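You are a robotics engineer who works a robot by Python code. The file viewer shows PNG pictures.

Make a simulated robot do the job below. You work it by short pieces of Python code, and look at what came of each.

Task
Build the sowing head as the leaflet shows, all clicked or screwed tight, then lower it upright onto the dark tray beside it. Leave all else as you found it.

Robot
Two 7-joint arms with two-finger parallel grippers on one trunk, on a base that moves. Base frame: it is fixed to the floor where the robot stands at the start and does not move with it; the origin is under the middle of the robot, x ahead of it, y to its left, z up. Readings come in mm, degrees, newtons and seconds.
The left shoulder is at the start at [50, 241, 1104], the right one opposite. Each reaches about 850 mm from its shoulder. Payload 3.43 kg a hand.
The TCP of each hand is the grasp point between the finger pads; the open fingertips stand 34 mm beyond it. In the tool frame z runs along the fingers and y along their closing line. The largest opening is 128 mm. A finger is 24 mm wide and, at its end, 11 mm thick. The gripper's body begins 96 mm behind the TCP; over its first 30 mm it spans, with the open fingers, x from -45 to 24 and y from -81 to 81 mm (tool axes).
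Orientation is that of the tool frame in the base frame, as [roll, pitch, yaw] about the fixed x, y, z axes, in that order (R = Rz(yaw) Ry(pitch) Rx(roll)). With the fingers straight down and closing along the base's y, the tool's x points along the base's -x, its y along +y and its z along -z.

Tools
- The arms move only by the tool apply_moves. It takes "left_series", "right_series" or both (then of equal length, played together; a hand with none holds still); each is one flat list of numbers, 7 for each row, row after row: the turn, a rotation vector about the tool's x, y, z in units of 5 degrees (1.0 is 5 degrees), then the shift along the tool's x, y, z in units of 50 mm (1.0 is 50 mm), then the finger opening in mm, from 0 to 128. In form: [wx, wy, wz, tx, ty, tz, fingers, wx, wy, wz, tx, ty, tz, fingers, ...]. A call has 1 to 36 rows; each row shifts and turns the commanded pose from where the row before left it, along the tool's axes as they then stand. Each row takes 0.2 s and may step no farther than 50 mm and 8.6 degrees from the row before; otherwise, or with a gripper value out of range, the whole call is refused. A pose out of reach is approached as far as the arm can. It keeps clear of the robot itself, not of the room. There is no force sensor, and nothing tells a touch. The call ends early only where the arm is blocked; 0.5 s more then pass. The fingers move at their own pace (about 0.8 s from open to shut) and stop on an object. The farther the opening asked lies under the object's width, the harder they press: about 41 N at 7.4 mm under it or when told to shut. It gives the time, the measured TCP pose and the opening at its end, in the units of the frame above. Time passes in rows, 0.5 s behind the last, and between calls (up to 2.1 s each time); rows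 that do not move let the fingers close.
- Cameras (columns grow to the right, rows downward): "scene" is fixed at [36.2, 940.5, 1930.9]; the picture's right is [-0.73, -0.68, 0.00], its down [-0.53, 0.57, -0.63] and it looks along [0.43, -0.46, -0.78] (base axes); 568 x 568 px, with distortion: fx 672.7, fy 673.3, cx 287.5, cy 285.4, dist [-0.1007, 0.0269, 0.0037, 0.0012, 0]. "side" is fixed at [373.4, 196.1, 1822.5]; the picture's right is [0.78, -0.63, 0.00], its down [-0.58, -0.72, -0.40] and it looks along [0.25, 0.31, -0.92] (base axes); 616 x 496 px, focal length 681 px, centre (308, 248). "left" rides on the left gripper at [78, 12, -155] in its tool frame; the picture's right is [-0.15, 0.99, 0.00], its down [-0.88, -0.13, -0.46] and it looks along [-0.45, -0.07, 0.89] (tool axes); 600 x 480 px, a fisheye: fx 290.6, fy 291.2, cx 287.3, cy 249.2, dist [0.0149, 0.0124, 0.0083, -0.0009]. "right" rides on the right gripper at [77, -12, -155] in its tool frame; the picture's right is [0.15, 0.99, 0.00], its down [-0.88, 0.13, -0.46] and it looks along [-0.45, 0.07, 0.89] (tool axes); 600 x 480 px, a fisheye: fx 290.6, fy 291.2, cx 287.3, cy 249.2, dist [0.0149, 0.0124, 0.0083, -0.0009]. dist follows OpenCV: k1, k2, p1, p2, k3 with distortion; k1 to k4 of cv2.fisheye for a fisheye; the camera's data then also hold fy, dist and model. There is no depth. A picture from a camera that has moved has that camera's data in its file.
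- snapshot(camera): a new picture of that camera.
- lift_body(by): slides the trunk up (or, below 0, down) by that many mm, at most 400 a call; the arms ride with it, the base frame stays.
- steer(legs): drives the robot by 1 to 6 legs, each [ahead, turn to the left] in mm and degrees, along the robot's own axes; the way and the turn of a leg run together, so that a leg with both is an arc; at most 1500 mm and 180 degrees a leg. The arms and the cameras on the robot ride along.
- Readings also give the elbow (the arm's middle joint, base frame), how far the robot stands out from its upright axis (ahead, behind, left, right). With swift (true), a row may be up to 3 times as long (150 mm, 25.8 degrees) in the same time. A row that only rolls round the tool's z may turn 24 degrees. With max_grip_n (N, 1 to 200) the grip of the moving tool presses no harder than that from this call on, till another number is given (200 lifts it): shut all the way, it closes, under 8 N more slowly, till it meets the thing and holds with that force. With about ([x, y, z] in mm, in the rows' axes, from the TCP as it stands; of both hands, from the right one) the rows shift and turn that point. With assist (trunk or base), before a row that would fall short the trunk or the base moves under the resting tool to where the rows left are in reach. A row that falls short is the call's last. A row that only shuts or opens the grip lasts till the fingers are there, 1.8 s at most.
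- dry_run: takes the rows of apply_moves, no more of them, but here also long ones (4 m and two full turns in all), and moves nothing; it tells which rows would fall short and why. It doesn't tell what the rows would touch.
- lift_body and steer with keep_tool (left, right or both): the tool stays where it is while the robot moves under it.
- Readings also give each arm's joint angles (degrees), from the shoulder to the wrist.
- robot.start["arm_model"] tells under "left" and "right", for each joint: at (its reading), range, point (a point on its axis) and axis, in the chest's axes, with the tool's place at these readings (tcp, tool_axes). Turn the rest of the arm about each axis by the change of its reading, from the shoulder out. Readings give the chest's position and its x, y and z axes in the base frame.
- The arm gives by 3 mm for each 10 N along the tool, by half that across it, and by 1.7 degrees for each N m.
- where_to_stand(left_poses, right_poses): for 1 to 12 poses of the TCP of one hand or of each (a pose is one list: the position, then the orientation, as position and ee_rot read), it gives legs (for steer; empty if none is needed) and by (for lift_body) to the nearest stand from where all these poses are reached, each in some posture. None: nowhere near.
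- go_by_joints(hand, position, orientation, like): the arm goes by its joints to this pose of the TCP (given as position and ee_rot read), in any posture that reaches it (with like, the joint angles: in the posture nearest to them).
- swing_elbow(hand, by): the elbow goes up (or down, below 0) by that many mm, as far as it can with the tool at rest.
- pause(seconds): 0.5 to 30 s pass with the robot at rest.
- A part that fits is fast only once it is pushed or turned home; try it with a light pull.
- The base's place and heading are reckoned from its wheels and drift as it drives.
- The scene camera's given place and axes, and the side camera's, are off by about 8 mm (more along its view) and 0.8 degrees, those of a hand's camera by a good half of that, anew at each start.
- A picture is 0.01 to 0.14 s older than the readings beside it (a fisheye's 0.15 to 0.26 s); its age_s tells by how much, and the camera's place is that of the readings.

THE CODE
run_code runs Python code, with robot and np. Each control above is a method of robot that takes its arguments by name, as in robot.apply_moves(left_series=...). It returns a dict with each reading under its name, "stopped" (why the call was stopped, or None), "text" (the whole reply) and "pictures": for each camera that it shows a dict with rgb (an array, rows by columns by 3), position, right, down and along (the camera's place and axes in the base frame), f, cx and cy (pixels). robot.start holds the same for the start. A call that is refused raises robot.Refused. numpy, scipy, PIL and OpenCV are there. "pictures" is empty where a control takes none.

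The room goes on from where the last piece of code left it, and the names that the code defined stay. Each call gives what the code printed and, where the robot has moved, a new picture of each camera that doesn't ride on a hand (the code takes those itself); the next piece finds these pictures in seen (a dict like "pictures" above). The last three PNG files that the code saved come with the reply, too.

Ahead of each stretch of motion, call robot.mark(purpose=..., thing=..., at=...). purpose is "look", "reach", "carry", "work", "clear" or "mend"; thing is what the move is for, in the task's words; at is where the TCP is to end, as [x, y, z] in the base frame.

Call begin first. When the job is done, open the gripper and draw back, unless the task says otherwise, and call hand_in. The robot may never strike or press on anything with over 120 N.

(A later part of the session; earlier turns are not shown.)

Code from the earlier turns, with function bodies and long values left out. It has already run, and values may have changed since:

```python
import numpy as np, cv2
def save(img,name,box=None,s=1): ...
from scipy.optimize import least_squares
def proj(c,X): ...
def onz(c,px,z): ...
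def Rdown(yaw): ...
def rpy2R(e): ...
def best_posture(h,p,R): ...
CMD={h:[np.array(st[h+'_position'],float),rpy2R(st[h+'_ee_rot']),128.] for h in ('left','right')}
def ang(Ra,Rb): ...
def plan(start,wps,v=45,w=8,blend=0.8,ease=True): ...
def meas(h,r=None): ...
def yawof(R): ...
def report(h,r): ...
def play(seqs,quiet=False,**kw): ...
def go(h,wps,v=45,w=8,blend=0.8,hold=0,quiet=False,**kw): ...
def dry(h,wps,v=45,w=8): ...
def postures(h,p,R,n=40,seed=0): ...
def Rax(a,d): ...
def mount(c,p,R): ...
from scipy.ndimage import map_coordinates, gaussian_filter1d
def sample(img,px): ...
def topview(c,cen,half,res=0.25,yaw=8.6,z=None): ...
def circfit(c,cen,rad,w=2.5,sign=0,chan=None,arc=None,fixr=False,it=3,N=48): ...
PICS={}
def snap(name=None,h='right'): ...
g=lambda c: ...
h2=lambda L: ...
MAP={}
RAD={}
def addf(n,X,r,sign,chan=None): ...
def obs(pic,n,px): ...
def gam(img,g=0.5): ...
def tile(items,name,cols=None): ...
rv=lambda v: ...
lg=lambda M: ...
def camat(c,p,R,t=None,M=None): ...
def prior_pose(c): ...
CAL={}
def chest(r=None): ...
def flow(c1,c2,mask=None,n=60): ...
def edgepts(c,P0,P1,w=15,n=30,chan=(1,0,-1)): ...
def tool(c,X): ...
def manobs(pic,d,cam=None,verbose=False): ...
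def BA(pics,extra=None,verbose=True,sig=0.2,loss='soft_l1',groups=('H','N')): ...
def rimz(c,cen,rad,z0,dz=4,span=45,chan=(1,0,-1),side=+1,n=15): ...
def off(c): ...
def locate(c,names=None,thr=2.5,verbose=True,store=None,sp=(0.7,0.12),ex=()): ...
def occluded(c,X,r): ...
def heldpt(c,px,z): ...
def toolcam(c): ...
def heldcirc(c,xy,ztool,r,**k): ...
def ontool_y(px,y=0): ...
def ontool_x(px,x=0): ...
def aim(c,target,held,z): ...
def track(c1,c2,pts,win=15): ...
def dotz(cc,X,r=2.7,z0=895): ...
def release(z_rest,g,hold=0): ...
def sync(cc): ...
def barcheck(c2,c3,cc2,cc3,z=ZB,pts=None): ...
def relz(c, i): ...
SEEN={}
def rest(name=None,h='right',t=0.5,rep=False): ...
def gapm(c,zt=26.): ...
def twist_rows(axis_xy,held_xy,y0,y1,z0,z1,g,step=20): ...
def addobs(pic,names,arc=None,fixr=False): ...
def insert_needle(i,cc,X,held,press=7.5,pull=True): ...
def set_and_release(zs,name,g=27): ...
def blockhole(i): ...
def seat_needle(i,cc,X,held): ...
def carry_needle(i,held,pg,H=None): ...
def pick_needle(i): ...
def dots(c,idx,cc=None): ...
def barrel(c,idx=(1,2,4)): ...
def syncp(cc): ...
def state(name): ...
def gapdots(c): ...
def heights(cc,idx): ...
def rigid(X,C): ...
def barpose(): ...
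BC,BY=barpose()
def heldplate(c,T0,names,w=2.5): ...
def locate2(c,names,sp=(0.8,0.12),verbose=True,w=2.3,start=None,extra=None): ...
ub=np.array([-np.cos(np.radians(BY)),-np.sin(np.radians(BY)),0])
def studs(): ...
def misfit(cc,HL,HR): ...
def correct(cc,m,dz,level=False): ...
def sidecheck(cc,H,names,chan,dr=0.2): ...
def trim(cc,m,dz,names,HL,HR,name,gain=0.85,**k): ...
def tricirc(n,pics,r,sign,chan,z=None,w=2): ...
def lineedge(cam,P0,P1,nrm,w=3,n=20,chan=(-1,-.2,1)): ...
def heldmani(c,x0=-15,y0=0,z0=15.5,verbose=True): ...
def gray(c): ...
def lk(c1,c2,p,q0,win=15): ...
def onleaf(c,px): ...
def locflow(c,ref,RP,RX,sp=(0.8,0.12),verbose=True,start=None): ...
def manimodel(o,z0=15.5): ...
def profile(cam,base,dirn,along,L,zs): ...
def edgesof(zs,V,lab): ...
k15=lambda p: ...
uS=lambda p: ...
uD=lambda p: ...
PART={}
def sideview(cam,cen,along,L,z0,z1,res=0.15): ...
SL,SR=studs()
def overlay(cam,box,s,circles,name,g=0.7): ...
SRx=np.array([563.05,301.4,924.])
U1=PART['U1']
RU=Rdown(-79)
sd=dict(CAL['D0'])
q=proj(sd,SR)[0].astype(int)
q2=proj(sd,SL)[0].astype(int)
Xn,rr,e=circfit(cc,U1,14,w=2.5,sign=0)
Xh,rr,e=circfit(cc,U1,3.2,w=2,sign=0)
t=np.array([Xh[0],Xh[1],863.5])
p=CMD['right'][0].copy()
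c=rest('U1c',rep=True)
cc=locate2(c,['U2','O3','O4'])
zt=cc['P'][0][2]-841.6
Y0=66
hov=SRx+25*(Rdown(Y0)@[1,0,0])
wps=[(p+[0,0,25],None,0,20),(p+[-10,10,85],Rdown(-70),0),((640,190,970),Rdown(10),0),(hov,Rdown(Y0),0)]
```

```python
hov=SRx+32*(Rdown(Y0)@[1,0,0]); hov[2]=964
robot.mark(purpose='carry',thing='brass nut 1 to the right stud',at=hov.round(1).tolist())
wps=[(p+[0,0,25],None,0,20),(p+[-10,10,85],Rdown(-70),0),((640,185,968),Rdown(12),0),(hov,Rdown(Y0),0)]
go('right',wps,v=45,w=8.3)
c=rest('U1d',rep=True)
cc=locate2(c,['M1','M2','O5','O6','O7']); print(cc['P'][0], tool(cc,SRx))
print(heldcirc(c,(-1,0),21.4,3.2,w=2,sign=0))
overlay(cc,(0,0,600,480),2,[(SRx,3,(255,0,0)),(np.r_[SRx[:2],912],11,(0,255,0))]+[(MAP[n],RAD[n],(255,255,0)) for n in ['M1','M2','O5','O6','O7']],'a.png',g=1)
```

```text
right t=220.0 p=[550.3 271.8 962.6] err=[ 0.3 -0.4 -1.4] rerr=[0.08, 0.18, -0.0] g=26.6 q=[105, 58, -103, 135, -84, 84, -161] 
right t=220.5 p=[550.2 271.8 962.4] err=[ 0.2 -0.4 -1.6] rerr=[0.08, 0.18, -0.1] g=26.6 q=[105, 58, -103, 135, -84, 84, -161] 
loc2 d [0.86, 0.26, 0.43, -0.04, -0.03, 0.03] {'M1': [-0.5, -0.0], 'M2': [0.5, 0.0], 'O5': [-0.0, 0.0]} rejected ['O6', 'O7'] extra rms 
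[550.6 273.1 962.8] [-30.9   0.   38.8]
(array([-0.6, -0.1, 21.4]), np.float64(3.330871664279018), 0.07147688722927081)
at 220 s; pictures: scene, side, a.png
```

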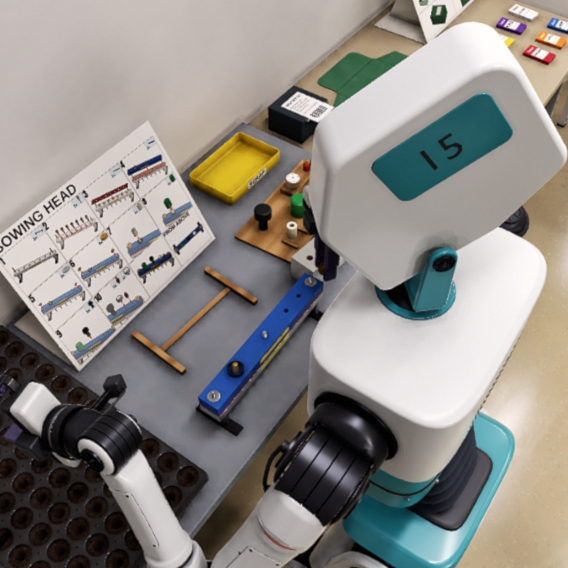

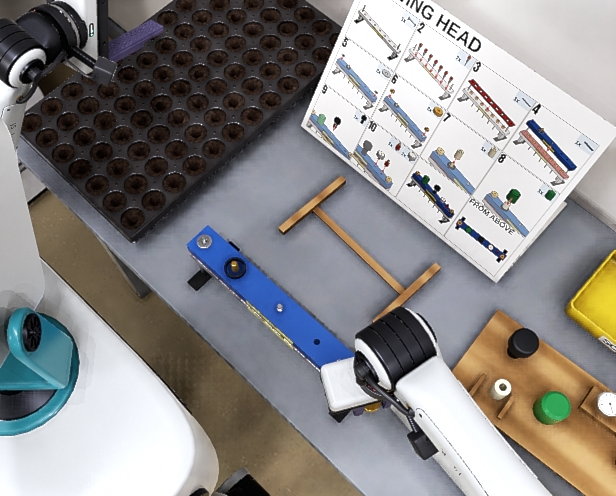

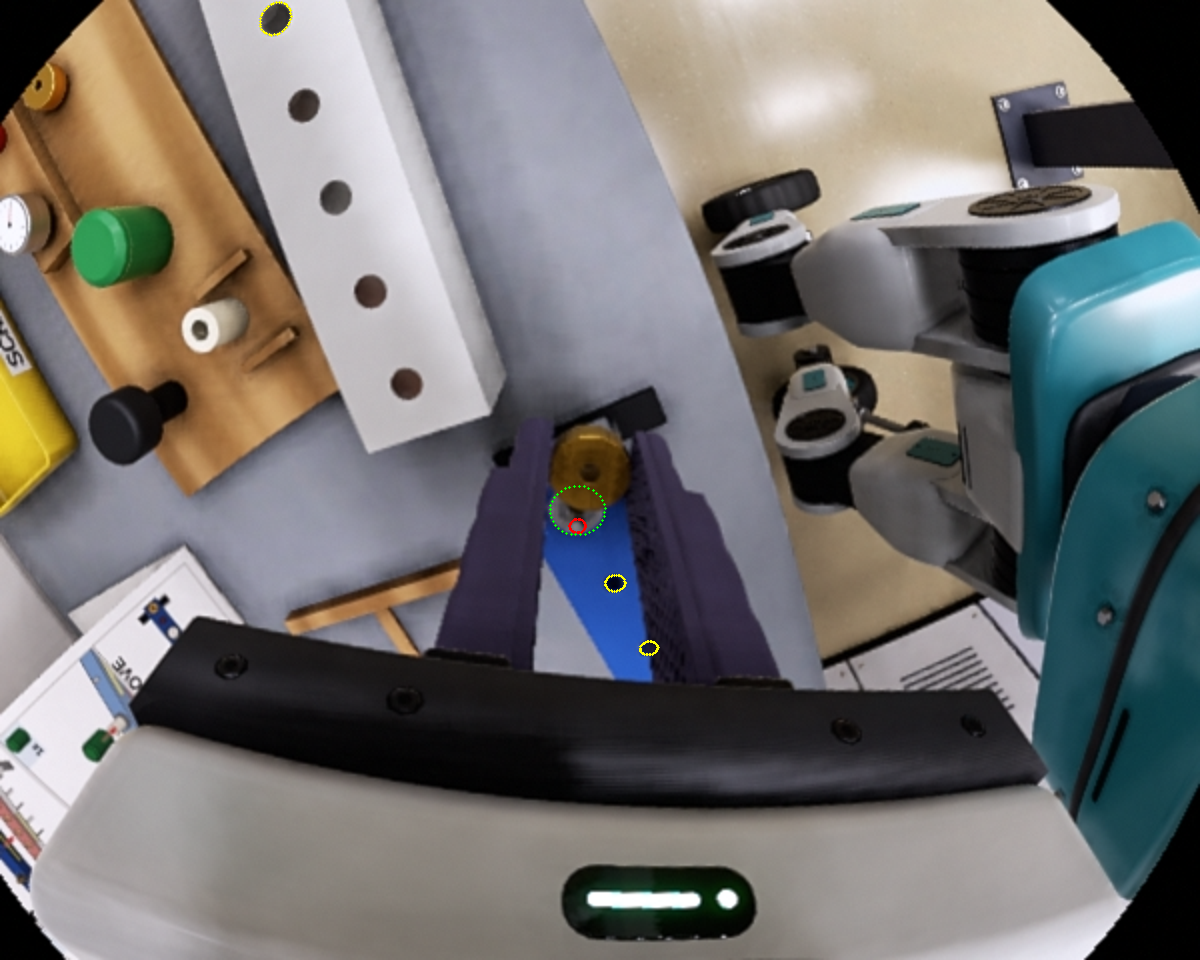

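```python
cc=locate2(c,['M2','O1','O2','O3','O4']); print(cc['P'][0], tool(cc,SRx))
S_,r_,e_=circfit(cc,SRx,3.0,w=2,sign=0,arc=[(-20,160)],fixr=True); print('stud',S_,r_,e_)
W_,r_,e_=circfit(cc,np.r_[SRx[:2],912],11,w=2,sign=0,arc=[(0,130)],fixr=True); print('washer',W_,r_,e_)
p,R=cc['P']
overlay(cc,(260,200,330,305),9,[(SRx,3,(255,0,0)),(np.r_[SRx[:2],912],11,(0,255,0)),(MAP['M2'],4.25,(255,255,0)),(p+R@[-.6,-.1,21.4],3.3,(255,255,0)),(p+R@[-.6,-.1,21.4],13.6,(255,255,0)),(p+R@[-.6,-.1,35],13.6,(0,255,255))],'a.png',g=0.7)
```

```text
loc2 d [0.48, 0.25, 0.63, -0.03, -0.02, 0.1] {'M2': [-0.0, 0.0], 'O1': [0.1, 0.0], 'O2': [0.0, 0.0], 'O3': [-0.0, -0.1], 'O4': [-0.1, 0.0]} rejected [] extra rms 
[550.2 273.1 963. ] [-31.1  -0.4  39. ]
stud [563.1 302.  924. ] 3.0 0.25130910112378113
washer [562.8 300.8 912. ] 11 0.09691142840311961
at 220 s; pictures: a.png
```

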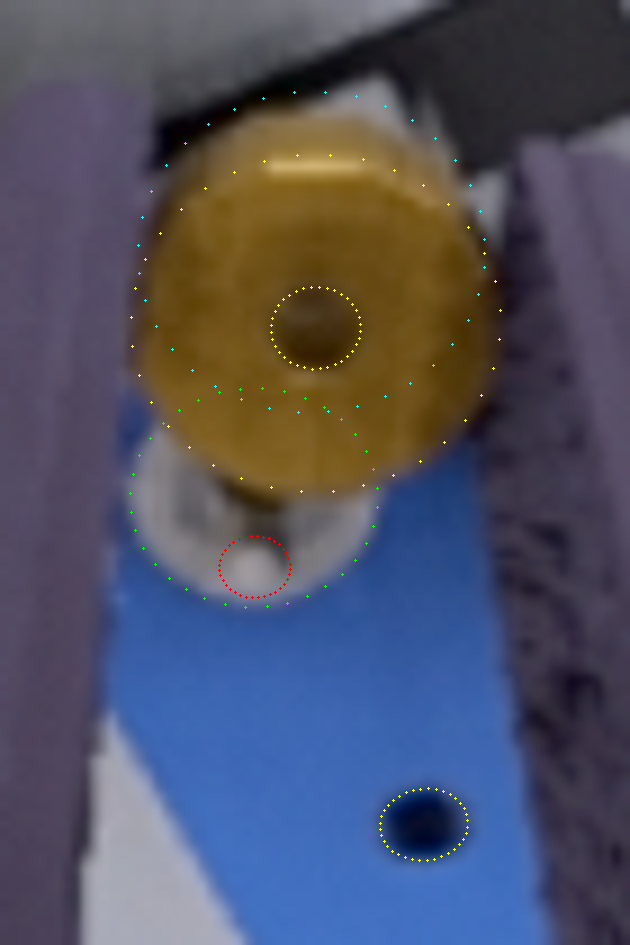

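```python
syncp(cc)
HN=np.array([-0.6,-0.1,35.0])
t=aim(cc,SRx,HN,962.0); print(t)
go('right',[(t,None,0,16)])
c=rest('U1e',rep=True)
cc=locate2(c,['M2','O1','O2','O3','O4']); print(cc['P'][0], tool(cc,SRx))
print(heldcirc(c,(-1,0),21.4,3.2,w=2,sign=0))
p,R=cc['P']
overlay(cc,(260,200,330,305),9,[(SRx,3,(255,0,0)),(np.r_[SRx[:2],912],11,(0,255,0)),(MAP['M2'],4.25,(255,255,0)),(p+R@[-.6,-.1,21.4],3.3,(255,255,0))],'a.png',g=0.7)
```

```text
[562.8 300.9 962. ]
right t=221.5 p=[562.1 298.7 961.3] err=[-0.7 -2.2 -0.7] rerr=[0.08, 0.18, -0.1] g=26.6 q=[105, 51, -104, 131, -84, 82, -159] 
right t=222.0 p=[562.1 299.  961.1] err=[-0.7 -1.9 -0.9] rerr=[0.08, 0.18, -0.1] g=26.6 q=[105, 51, -104, 131, -84, 82, -159] 
loc2 d [0.67, -0.16, -0.42, -0.12, -0.0, -0.04] {'M2': [-0.6, -0.1], 'O1': [0.4, 0.3], 'O2': [0.1, 0.0], 'O3': [-0.0, -0.1], 'O4': [-0.2, -0.1]} rejected [] extra rms 
[563.  298.7 961.1] [-2.5  0.9 37.1]
(array([-0.7, -0.1, 21.4]), np.float64(3.246157214420466), 0.07294851721192175)
at 222 s; pictures: scene, side, a.png
```

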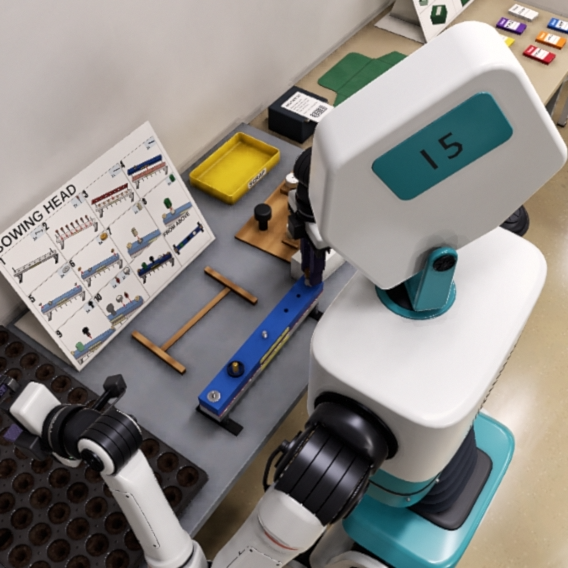

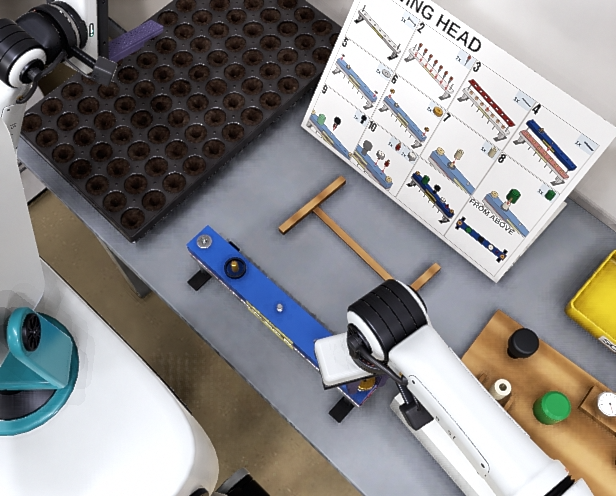

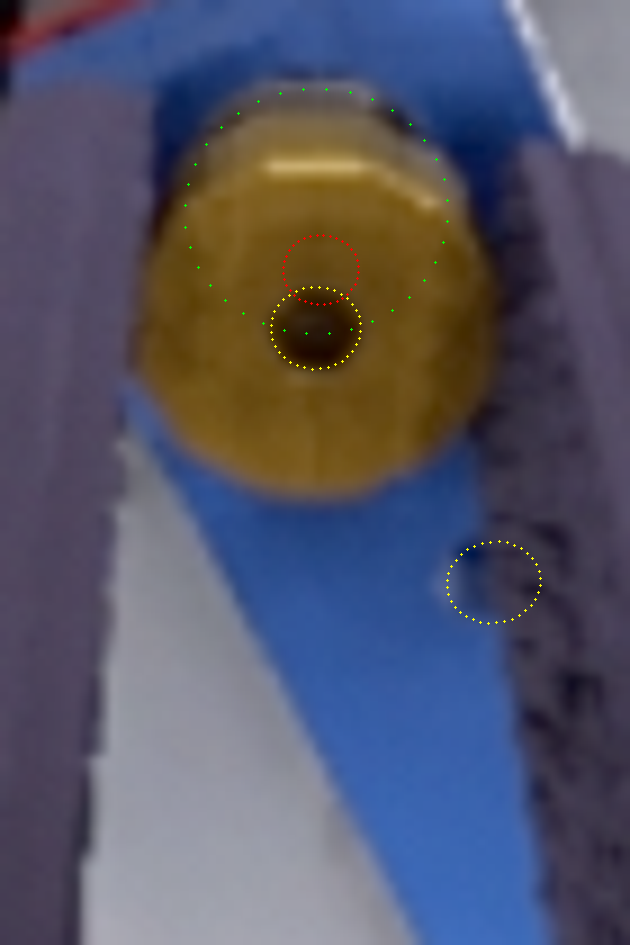

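```python
ON=['O1','O2','O3','O4']
cc=locate2(c,ON); print(cc['P'][0], tool(cc,SRx))
syncp(cc)
t=aim(cc,SRx,HN,960.3); print(t)
go('right',[(t,None,0,6)])
c=rest('U1f',rep=True)
cc=locate2(c,ON); print(cc['P'][0], tool(cc,SRx))
```

```text
loc2 d [0.09, -0.2, 0.5, -0.05, -0.01, 0.08] {'O1': [0.1, 0.0], 'O2': [-0.0, -0.0], 'O3': [-0.0, -0.1], 'O4': [-0.1, 0.1]} rejected [] extra rms 
[562.4 298.7 962. ] [-2.7  0.4 38. ]
[562.8 300.8 960.3]
right t=222.6 p=[563.8 300.5 959.8] err=[ 1.  -0.3 -0.5] rerr=[0.08, 0.18, -0.1] g=26.6 q=[104, 51, -104, 131, -84, 82, -159] 
right t=223.1 p=[563.7 300.6 959.8] err=[ 0.9 -0.2 -0.5] rerr=[0.08, 0.18, -0.1] g=26.6 q=[104, 51, -104, 131, -84, 82, -159] 
loc2 d [-0.49, 0.26, 0.29, -0.03, 0.01, 0.1] {'O1': [0.1, 0.1], 'O2': [0.1, -0.0], 'O3': [-0.1, -0.1], 'O4': [-0.1, 0.1]} rejected [] extra rms 
[563.2 300.8 960.5] [-0.5  0.3 36.5]
at 223 s; pictures: scene, side
```

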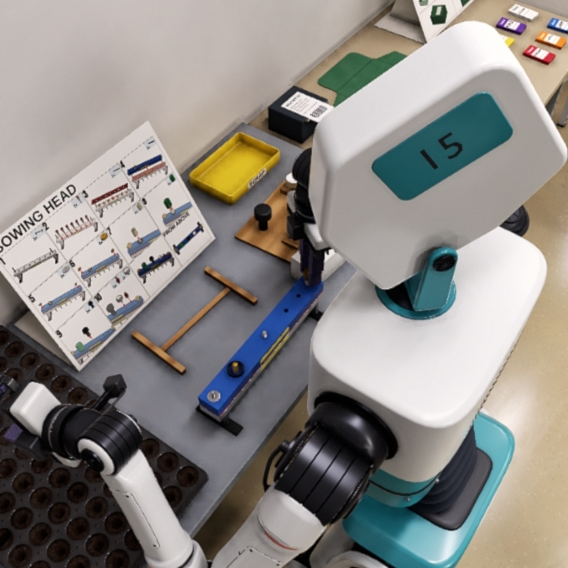

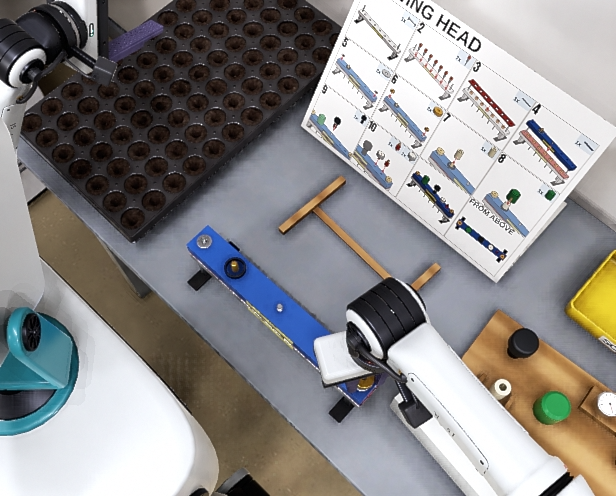

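```python
syncp(cc)
t=aim(cc,SRx,HN,953.0); print(t)
robot.mark(purpose='work',thing='brass nut 1: set on the right stud and screw down',at=[t[0],t[1],947])
go('right',[(t,None,0,3)])
c=rest('U1g',rep=True)
cc=locate2(c,ON); print(cc['P'][0], tool(cc,SRx))
print(heldcirc(c,(-1,0),21.4,3.2,w=2,sign=0))
p,R=cc['P']
overlay(cc,(260,200,330,305),9,[(SRx,3,(255,0,0)),(np.r_[SRx[:2],912],11,(0,255,0)),(p+R@[-.6,-.1,21.4],3.3,(255,255,0))],'a.png',g=0.7)
```

```text
[562.8 300.9 953. ]
right t=223.9 p=[564.4 301.4 958.8] err=[1.6 0.5 5.8] rerr=[0.04, 0.09, -0.1] g=26.6 q=[104, 50, -104, 131, -85, 82, -159] 
right t=224.4 p=[564.5 301.4 958.8] err=[1.7 0.5 5.8] rerr=[0.04, 0.09, -0.1] g=26.6 q=[104, 50, -104, 131, -85, 82, -159] 
loc2 d [-0.26, -0.56, 0.06, -0.05, 0.01, 0.13] {'O1': [0.1, 0.0], 'O2': [0.1, -0.1], 'O3': [-0.1, -0.0], 'O4': [-0.1, 0.1]} rejected [] extra rms 
[563.9 301.5 959.3] [ 0.4  0.7 35.3]
(array([-0.7, -0.2, 21.4]), np.float64(3.274645934776576), 0.06341853918344298)
at 224 s; pictures: scene, side, a.png
```

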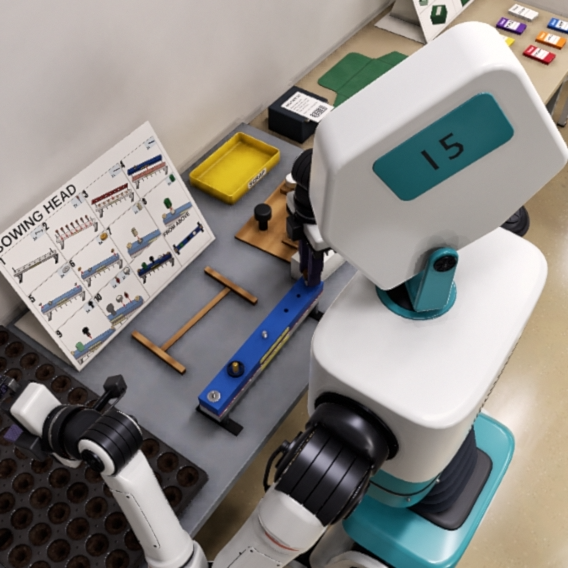

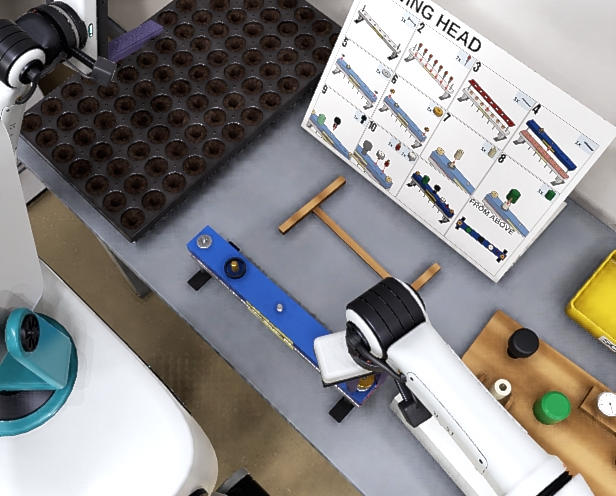

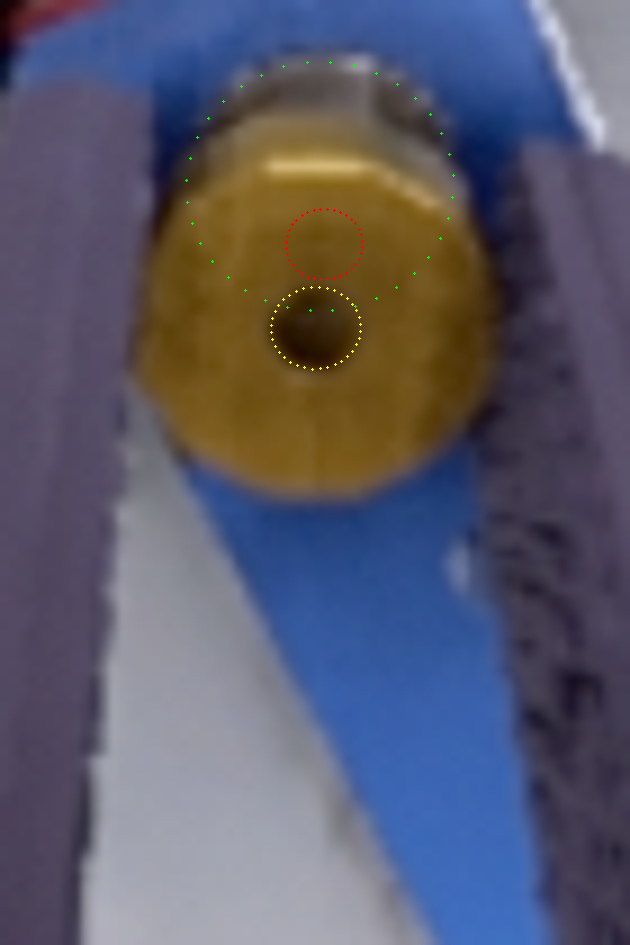

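```python
CMD['right'][0][:2]=cc['P'][0][:2]
print(yawof(CMD['right'][1]),yawof(cc['P'][1]))
HN=np.array([-0.65,-0.15,35.0])
t=aim(cc,SRx,HN,956.8); t[2]=956.8
rows=[(t,CMD['right'][1],0)]+twist_rows(SRx[:2],HN[:2],66,-24,956.8,956.0,0,step=8.2)
play({'right':rows})
c=rest('U1h',rep=True)
cc=locate2(c,ON+['M1','M2']); print(cc['P'][0], tool(cc,SRx))
print(heldcirc(c,(-1,0),21.4,3.2,w=2,sign=0))
p,R=cc['P']
overlay(cc,(260,200,330,305),9,[(SRx,3,(255,0,0)),(np.r_[SRx[:2],912],11,(0,255,0)),(p+R@[-.6,-.1,21.4],3.3,(255,255,0))],'a.png',g=0.7)
save(c['rgb'],'b.png',None,2)
```

```text
66.0 66.04348853649877
right t=227.3 p=[561.2 300.1 953.8] err=[-1.3 -1.7 -2.2] rerr=[0.04, 0.09, -0.1] g=26.6 q=[107, 50, -107, 131, -85, 80, -68] 
right t=227.8 p=[561.2 300.1 953.8] err=[-1.3 -1.7 -2.2] rerr=[0.09, -0.04, 0.0] g=26.6 q=[107, 50, -107, 131, -85, 80, -69] 
loc2 d [1.31, 0.08, -0.31, -0.0, -0.02, 0.08] {'O2': [0.1, 0.1], 'O3': [-0.1, -0.1], 'O4': [0.0, 0.1], 'M1': [-0.0, 0.0], 'M2': [0.0, -0.0]} rejected ['O1'] extra rms 
[562.8 301.  954.6] [-0.   0.4 30.6]
(array([-0.7, -0.2, 21.4]), np.float64(3.2335238915955564), 0.05987969300496143)
at 228 s; pictures: scene, side, a.png, b.png
```

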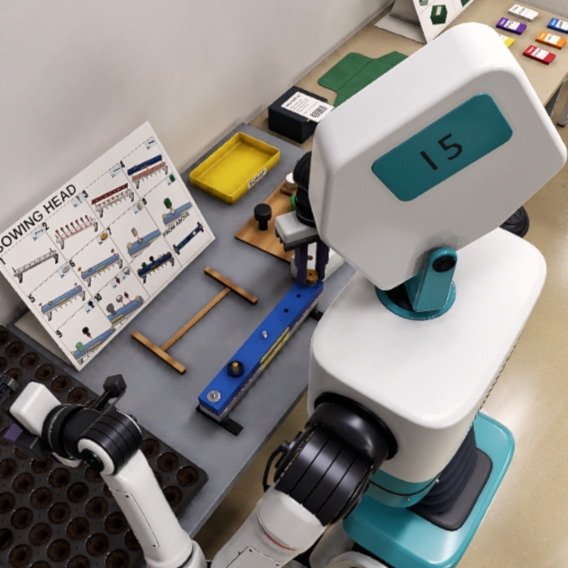

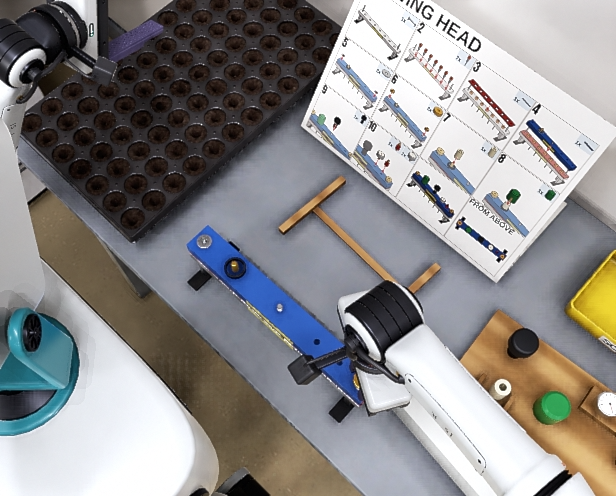

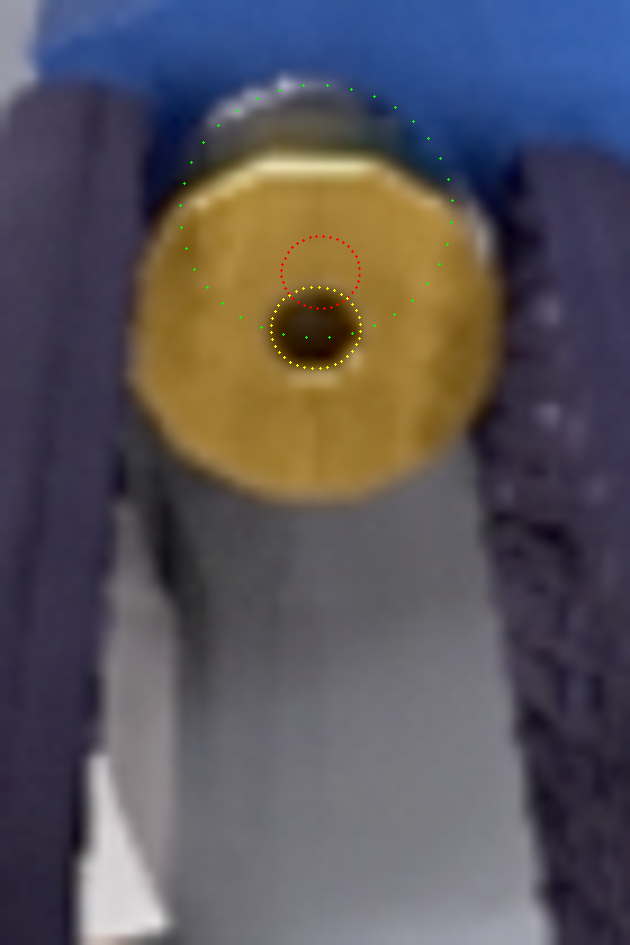

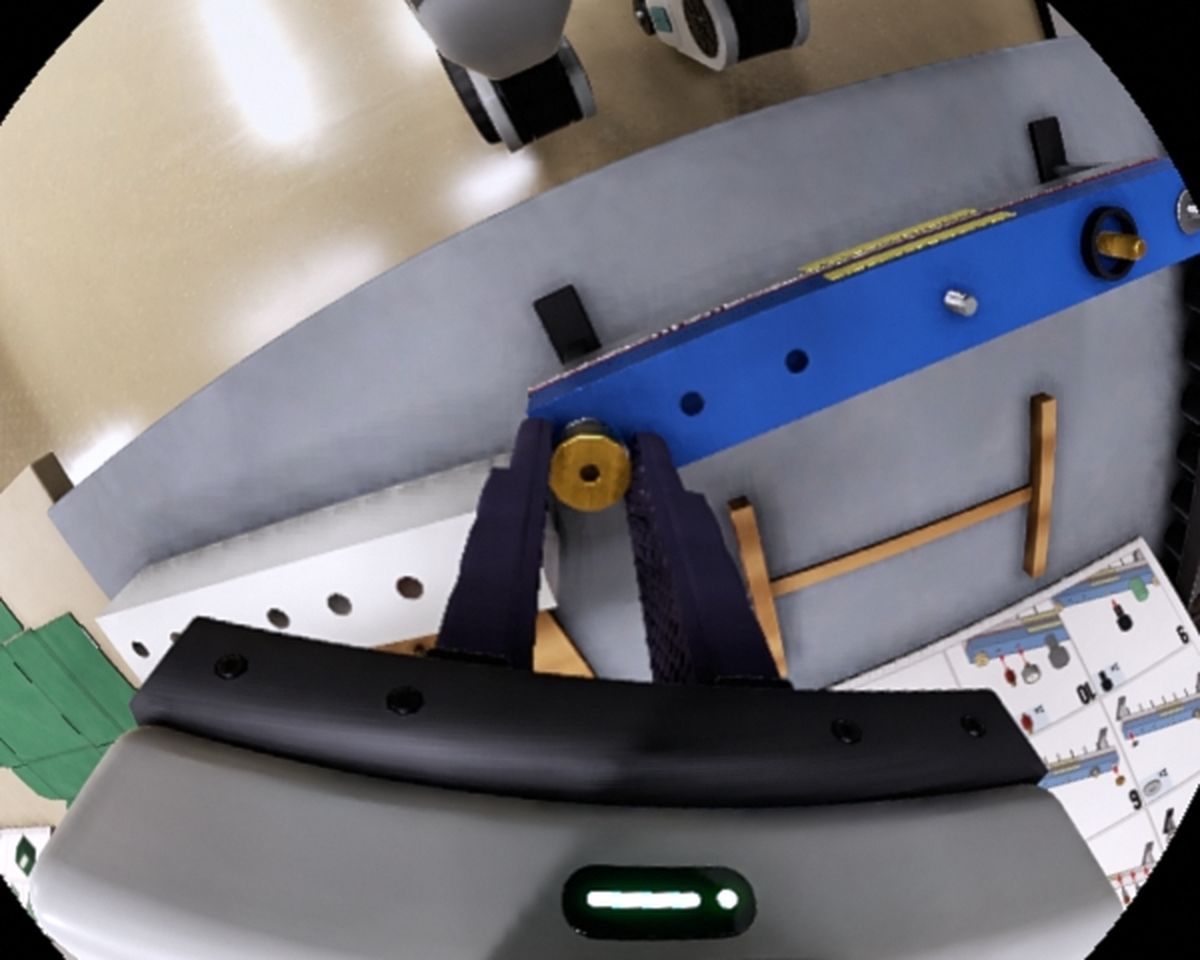

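```python
syncp(cc)
t=aim(cc,SRx,HN,947.0); print(t)
go('right',[(t,None,0,3)])
c=rest('U1i',rep=True)
cc=locate2(c,['O2','O3','O4','M1','M2']); print(cc['P'][0], tool(cc,SRx))
print(heldcirc(c,(-1,0),21.4,3.2,w=2,sign=0))
p,R=cc['P']
overlay(cc,(260,200,330,305),9,[(SRx,3,(255,0,0)),(np.r_[SRx[:2],912],11,(0,255,0)),(p+R@[-.6,-.1,21.4],3.3,(255,255,0))],'a.png',g=0.7)
```

```text
[562.4 301.8 947. ]
right t=228.7 p=[561.3 301.8 949.3] err=[-1.1  0.   2.3] rerr=[0.0, 0.0, 0.0] g=26.4 q=[106, 50, -108, 131, -85, 80, -68] 
right t=229.2 p=[561.3 301.8 949.3] err=[-1.1  0.   2.3] rerr=[0.0, 0.0, 0.0] g=26.4 q=[106, 50, -107, 131, -85, 80, -68] 
loc2 d [0.85, -0.65, 0.22, -0.02, -0.0, 0.01] {'O2': [-0.0, -0.1], 'O3': [-0.0, 0.1], 'O4': [0.1, 0.0], 'M1': [-0.0, -0.1], 'M2': [0.0, 0.1]} rejected [] extra rms 
[562.5 301.6 949.6] [-0.6  0.1 25.6]
(array([-0.7, -0.2, 21.4]), np.float64(3.2518839061980884), 0.049028110500871414)
at 229 s; pictures: scene, side, a.png
```

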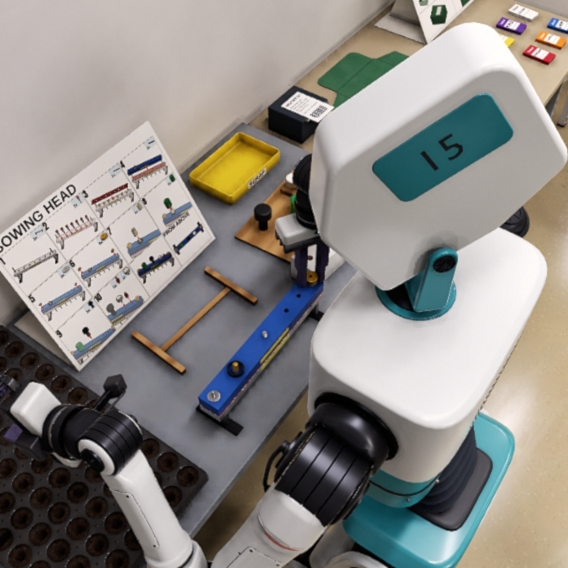

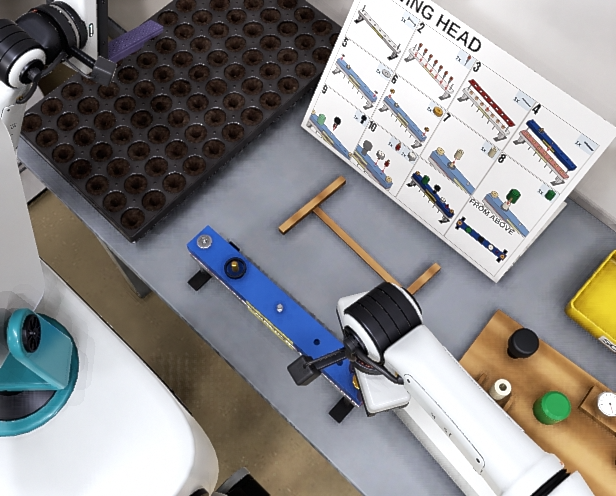

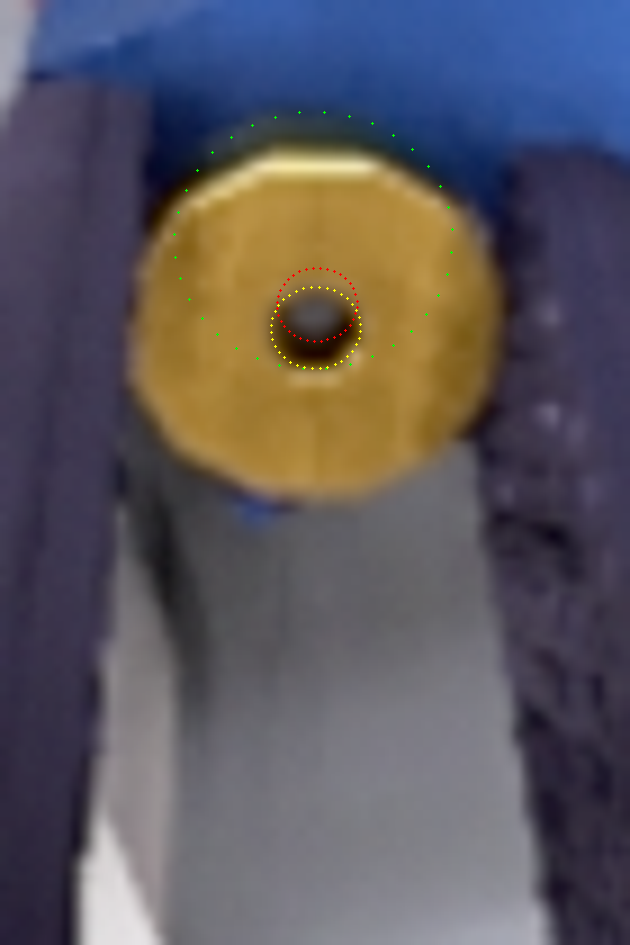

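```python
def barmove(name,ref='U1a',cam='side'):
    cal=CAL['D0'] if cam=='side' else CAL['S0']
    a=dict(cal); a['rgb']=SEEN[ref][cam]['rgb']; b=dict(cal); b['rgb']=SEEN[name][cam]['rgb']
    u3=np.array([ub[0],ub[1],0]); B3=np.array([BC[0],BC[1],910.])
    P=np.array([B3+152*u3,B3+88*u3,B3,B3-70*u3,B3-112*u3]); px=proj(a,P)
    q,sc=lk(a,b,px,px.copy())
    return [(np.round((onz(a,q[i],910)[0]-onz(a,px[i],910)[0])[:2],1).tolist(),round(float(sc[i]),2)) for i in range(len(P))]
print(barmove('U1i'))
z0=CMD['right'][0][2]
CMD['right'][0][:2]=cc['P'][0][:2]
rows=twist_rows(SRx[:2],HN[:2],-24,-124,z0,z0-0.7,0,step=20)
try:
    play({'right':rows})
except robot.Refused as e:
    print('refused',e); 
    rows=twist_rows(SRx[:2],HN[:2],-24,-124,z0,z0-0.7,0,step=8.4); play({'right':rows})
c=rest('U1j',rep=True)
cc=locate2(c,['O1','O2','O3','M1','M2']); print(cc['P'][0], tool(cc,SRx))
print(heldcirc(c,(-1,0),21.4,3.2,w=2,sign=0)); print(barmove('U1j'))
p,R=cc['P']
overlay(cc,(260,200,330,305),9,[(SRx,3,(255,0,0)),(np.r_[SRx[:2],912],11,(0,255,0)),(p+R@[-.6,-.1,21.4],3.3,(255,255,0))],'a.png',g=0.7)
```

```text
[([0.1, -0.2], 0.96), ([0.3, -0.0], 0.99), ([-0.2, -0.1], 0.98), ([-0.2, 0.1], 0.98), ([-18.0, 0.1], 0.0)]
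right t=230.6 p=[563.3 301.6 949.3] err=[-0.2 -0.3  3. ] rerr=[-0.22, 0.03, 0.2] g=26.4 q=[108, 49, -110, 131, -84, 78, 31] 
right t=231.1 p=[563.3 301.6 949.3] err=[-0.2 -0.3  3. ] rerr=[-0.22, 0.03, 0.2] g=26.4 q=[108, 49, -110, 131, -84, 78, 31] 
loc2 d [-0.05, -0.33, -0.04, -0.01, 0.03, -0.04] {'O1': [-0.1, -0.0], 'O2': [-0.1, 0.1], 'O3': [0.1, 0.0], 'M1': [-0.1, -0.0], 'M2': [0.3, 0.0]} rejected [] extra rms 
[563.4 301.7 949.1] [-0.4 -0.2 25.1]
(array([-0.9, -0.3, 21.4]), np.float64(3.399007519440455), 0.10014262217221592)
[([0.1, -0.1], 0.96), ([0.3, -0.0], 0.98), ([-0.1, -0.1], 0.98), ([-4.1, 10.2], 0.29), ([-4.0, 5.3], 0.25)]
at 231 s; pictures: scene, side, a.png
```

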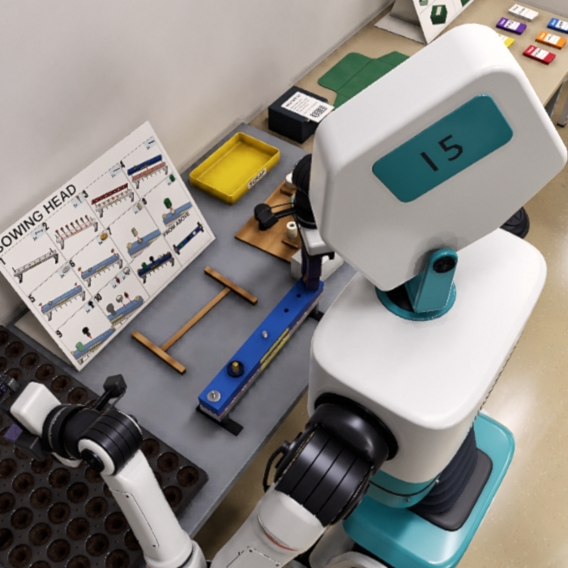

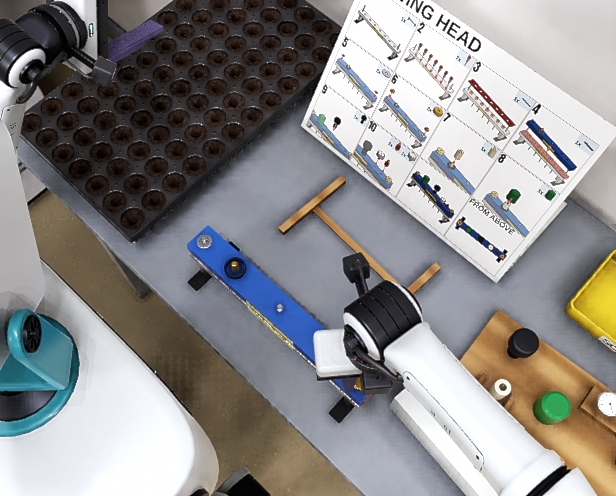

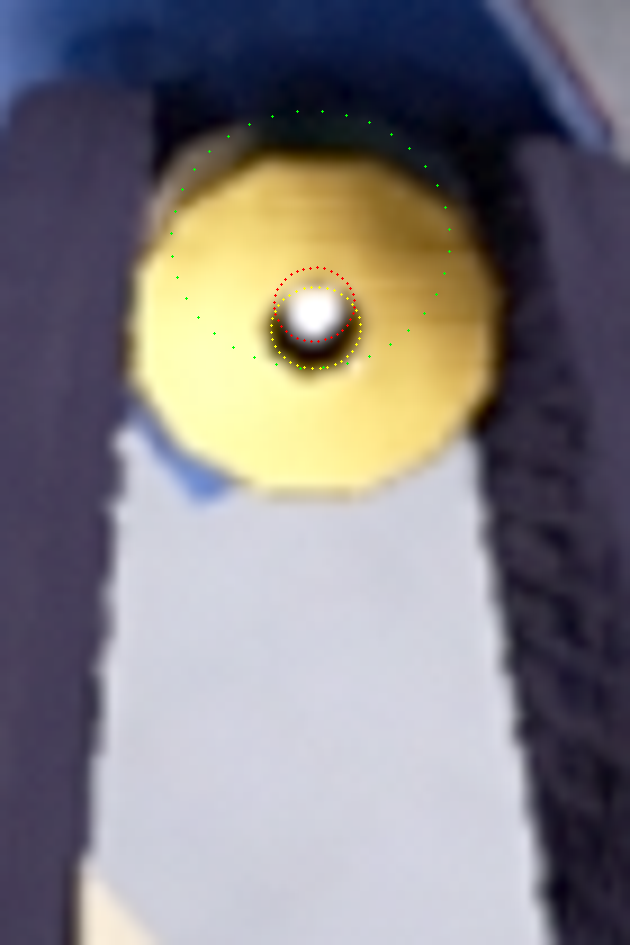

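```python
def polyang(c,xy,zt,r=13.6,n=12,arcs=[(-62,62),(118,242)],show=False):
    """phase of an n-gon's corners in the tool frame (deg, mod 360/n) from its top outline"""
    tc=toolcam(c); th=np.radians(np.concatenate([np.arange(a,b,1.5) for a,b in arcs])); D=np.c_[np.cos(th),np.sin(th),0*th]
    cen=np.array([-xy[0],xy[1],-zt]); rs=r+np.linspace(-1.6,1.6,41)
    V=sample(c['rgb'],proj(tc,(cen+D[:,None,:]*rs[None,:,None]).reshape(-1,3))).reshape(len(th),41,3)
    G=np.linalg.norm(gaussian_filter1d(V,2.0,axis=1,order=1,mode='nearest'),axis=2); W=np.clip(G-0.6*G.max(1,keepdims=True),0,None); re=(W*rs).sum(1)/W.sum(1)
    A=np.c_[np.cos(n*th),np.sin(n*th),np.ones_like(th),np.cos(th),np.sin(th),np.cos(2*th),np.sin(2*th)]
    s=least_squares(lambda a:A@a-re,np.r_[0,0,r,0,0,0,0],loss='cauchy',f_scale=0.15).x
    return round(float(np.degrees(np.arctan2(s[1],s[0]))/n),1),round(float(np.hypot(s[0],s[1])),2)
for k in ['U1c','U1d','U1g','U1h','U1i','U1j']: print(k,polyang(PICS[k],(-0.7,-0.2),21.4))
z0=CMD['right'][0][2]+1.0
CMD['right'][0][:2]=cc['P'][0][:2]
rows=twist_rows(SRx[:2],HN[:2],-124,-255,z0,z0-0.7,0,step=20)
play({'right':rows},max_grip_n=14)
c=rest('U1k',rep=True)
cc=locate2(c,['O1','O2','O3','O4','M1','M2']); print(cc['P'][0], tool(cc,SRx))
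print(heldcirc(c,(-1,0),21.4,3.2,w=2,sign=0),polyang(c,(-0.7,-0.2),21.4)); print(barmove('U1k'))
tile([(gam(PICS[k]['rgb'],0.8),(265,205,325,265),10) for k in ['U1i','U1j','U1k']],'a.png')
```

```text
U1c (-8.1, 0.18)
U1d (-9.6, 0.14)
U1g (-8.1, 0.11)
U1h (-7.2, 0.1)
U1i (-8.4, 0.13)
U1j (-8.6, 0.18)
right t=233.0 p=[561.9 299.  948.5] err=[-1.2 -1.7  1.9] rerr=[-0.29, -0.08, -0.1] g=27.0 q=[112, 48, -114, 131, -83, 76, 162] 
right t=233.5 p=[561.9 299.  948.5] err=[-1.2 -1.7  1.9] rerr=[-0.39, -0.1, -0.2] g=27.0 q=[112, 48, -114, 131, -83, 76, 162] 
loc2 d [0.75, 0.93, -0.04, -0.04, -0.0, 0.02] {'O1': [0.1, 0.1], 'O2': [0.1, 0.1], 'O3': [-0.1, -0.2], 'M1': [0.1, -0.1], 'M2': [-0.6, 0.0]} rejected ['O4'] extra rms 
[562.7 300.6 949. ] [-0.9 -0.6 25. ]
(array([-0.9, -0.1, 21.4]), np.float64(3.259132459103915), 0.18509771898819993) (-9.4, 0.19)
[([0.0, -0.1], 0.97), ([0.3, -0.0], 0.98), ([-0.2, -0.1], 0.97), ([-0.1, 0.1], 0.99), ([-22.7, 2.6], 0.4)]
at 233 s; pictures: scene, side, a.png
```

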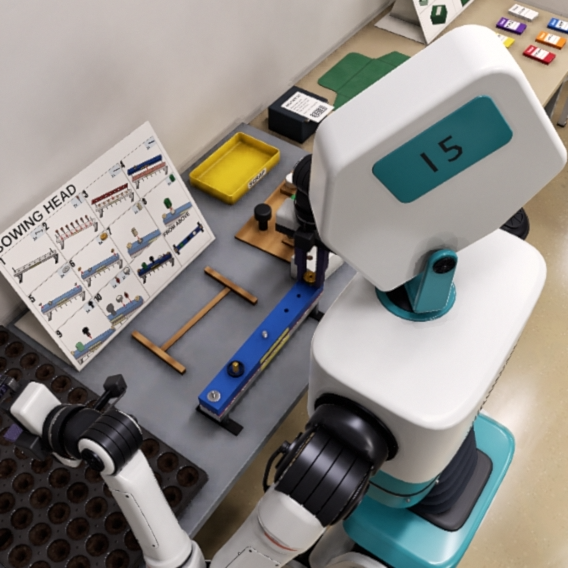

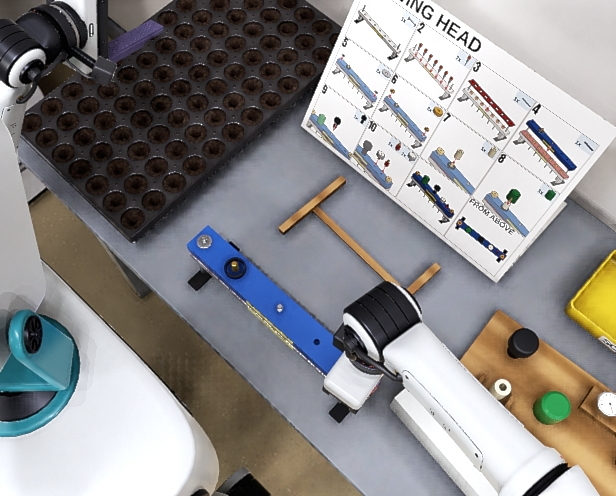

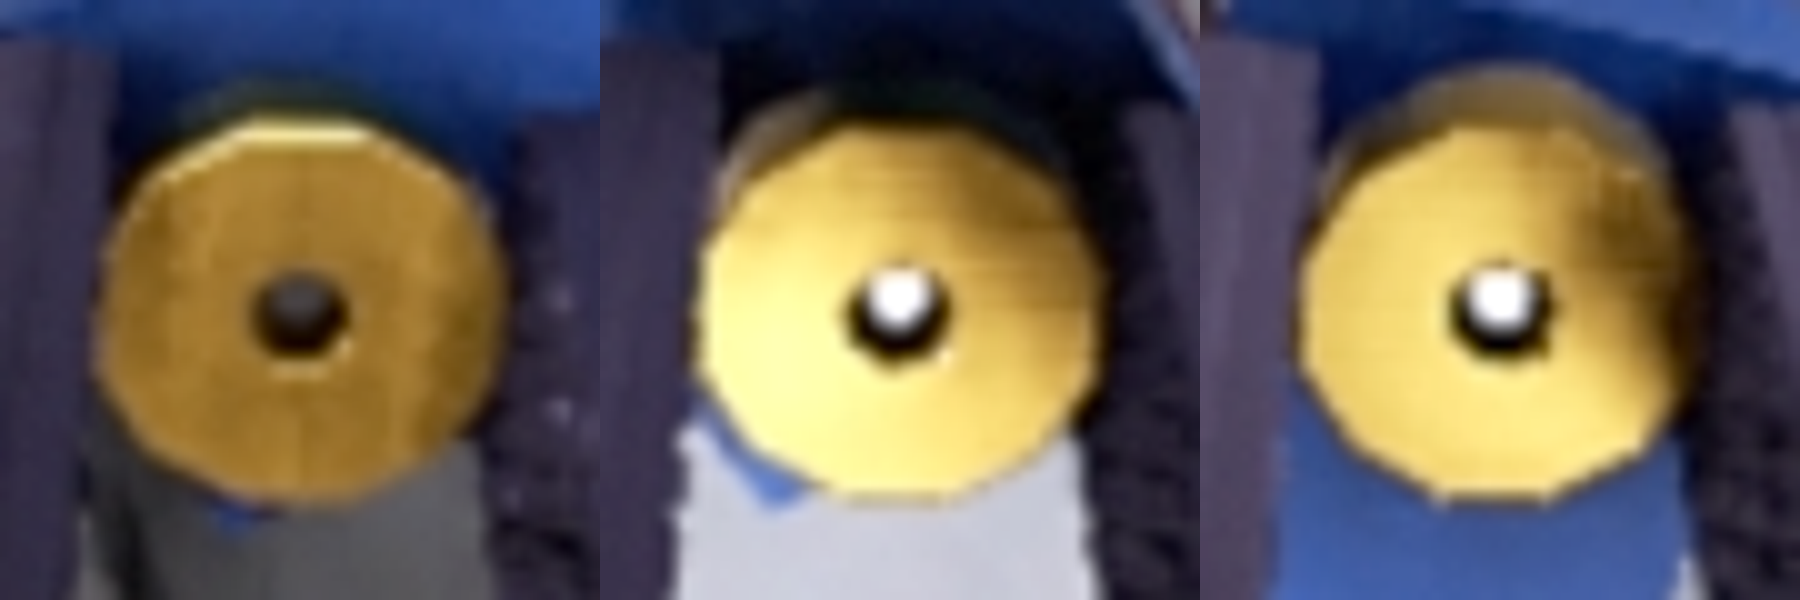

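```python
def stroke(axis,held,y0,y1,zgrip,push,drop,gopen,grip,h='right',step=22.5,openrow=True):
    """let go, wind back to y0, grip, turn clockwise to y1"""
    ycur=STK['yaw']; p,R,g=CMD[h]
    rows=[(np.r_[p[:2],STK.get('ztrue',p[2])],R,g),(np.r_[p[:2],STK.get('ztrue',p[2])],R,gopen)]
    rows+=twist_rows(axis,held,ycur,y0,rows[-1][0][2],zgrip,gopen,step=23.5)
    rows+=[(rows[-1][0],rows[-1][1],0)]
    tw=twist_rows(axis,held,y0,y1,zgrip-push,zgrip-push-drop,0,step=step)
    play({h:rows+tw},max_grip_n=grip); STK['yaw']=y1
STK={'yaw':-255,'ztrue':948.8}
CMD['right'][0][:2]=cc['P'][0][:2]
stroke(SRx[:2],HN[:2],66,-255,948.8,1.5,0.8,36,14)
c=rest('U1l',rep=True)
cc=locate2(c,['O1','O2','O3','M1']); print(cc['P'][0], tool(cc,SRx))
print(heldcirc(c,(-1,0),21.4,3.2,w=2,sign=0),polyang(c,(-0.7,-0.2),21.4)); print(barmove('U1l'))
tile([(gam(PICS[k]['rgb'],1.0),(265,205,325,265),14) for k in ['U1k','U1l']],'a.png')
```

```text
right t=241.9 p=[561.9 298.7 948.4] err=[-1.2 -2.   1.9] rerr=[-0.19, -0.05, -0.6] g=25.6 q=[112, 48, -113, 131, -83, 76, 162] 
right t=242.4 p=[561.9 298.7 948.4] err=[-1.2 -2.   1.9] rerr=[-0.19, -0.05, -0.6] g=25.5 q=[112, 48, -113, 131, -83, 76, 162] 
loc2 d [0.31, 0.14, -0.46, -0.05, 0.0, 0.02] {'O1': [0.3, 0.1], 'O2': [0.0, 0.0], 'O3': [-0.1, -0.2], 'M1': [-0.1, -0.1]} rejected [] extra rms 
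[562.7 300.2 948.8] [-1.2 -0.7 24.8]
(array([-1.1, -0.3, 21.4]), np.float64(2.923439030497203), 0.2546764181288903) (-7.8, 0.14)
[([0.1, -0.1], 0.98), ([0.3, -0.1], 0.99), ([-0.2, -0.1], 0.98), ([-0.2, 0.0], 0.99), ([-22.6, 2.3], 0.39)]
at 242 s; pictures: scene, side, a.png
```

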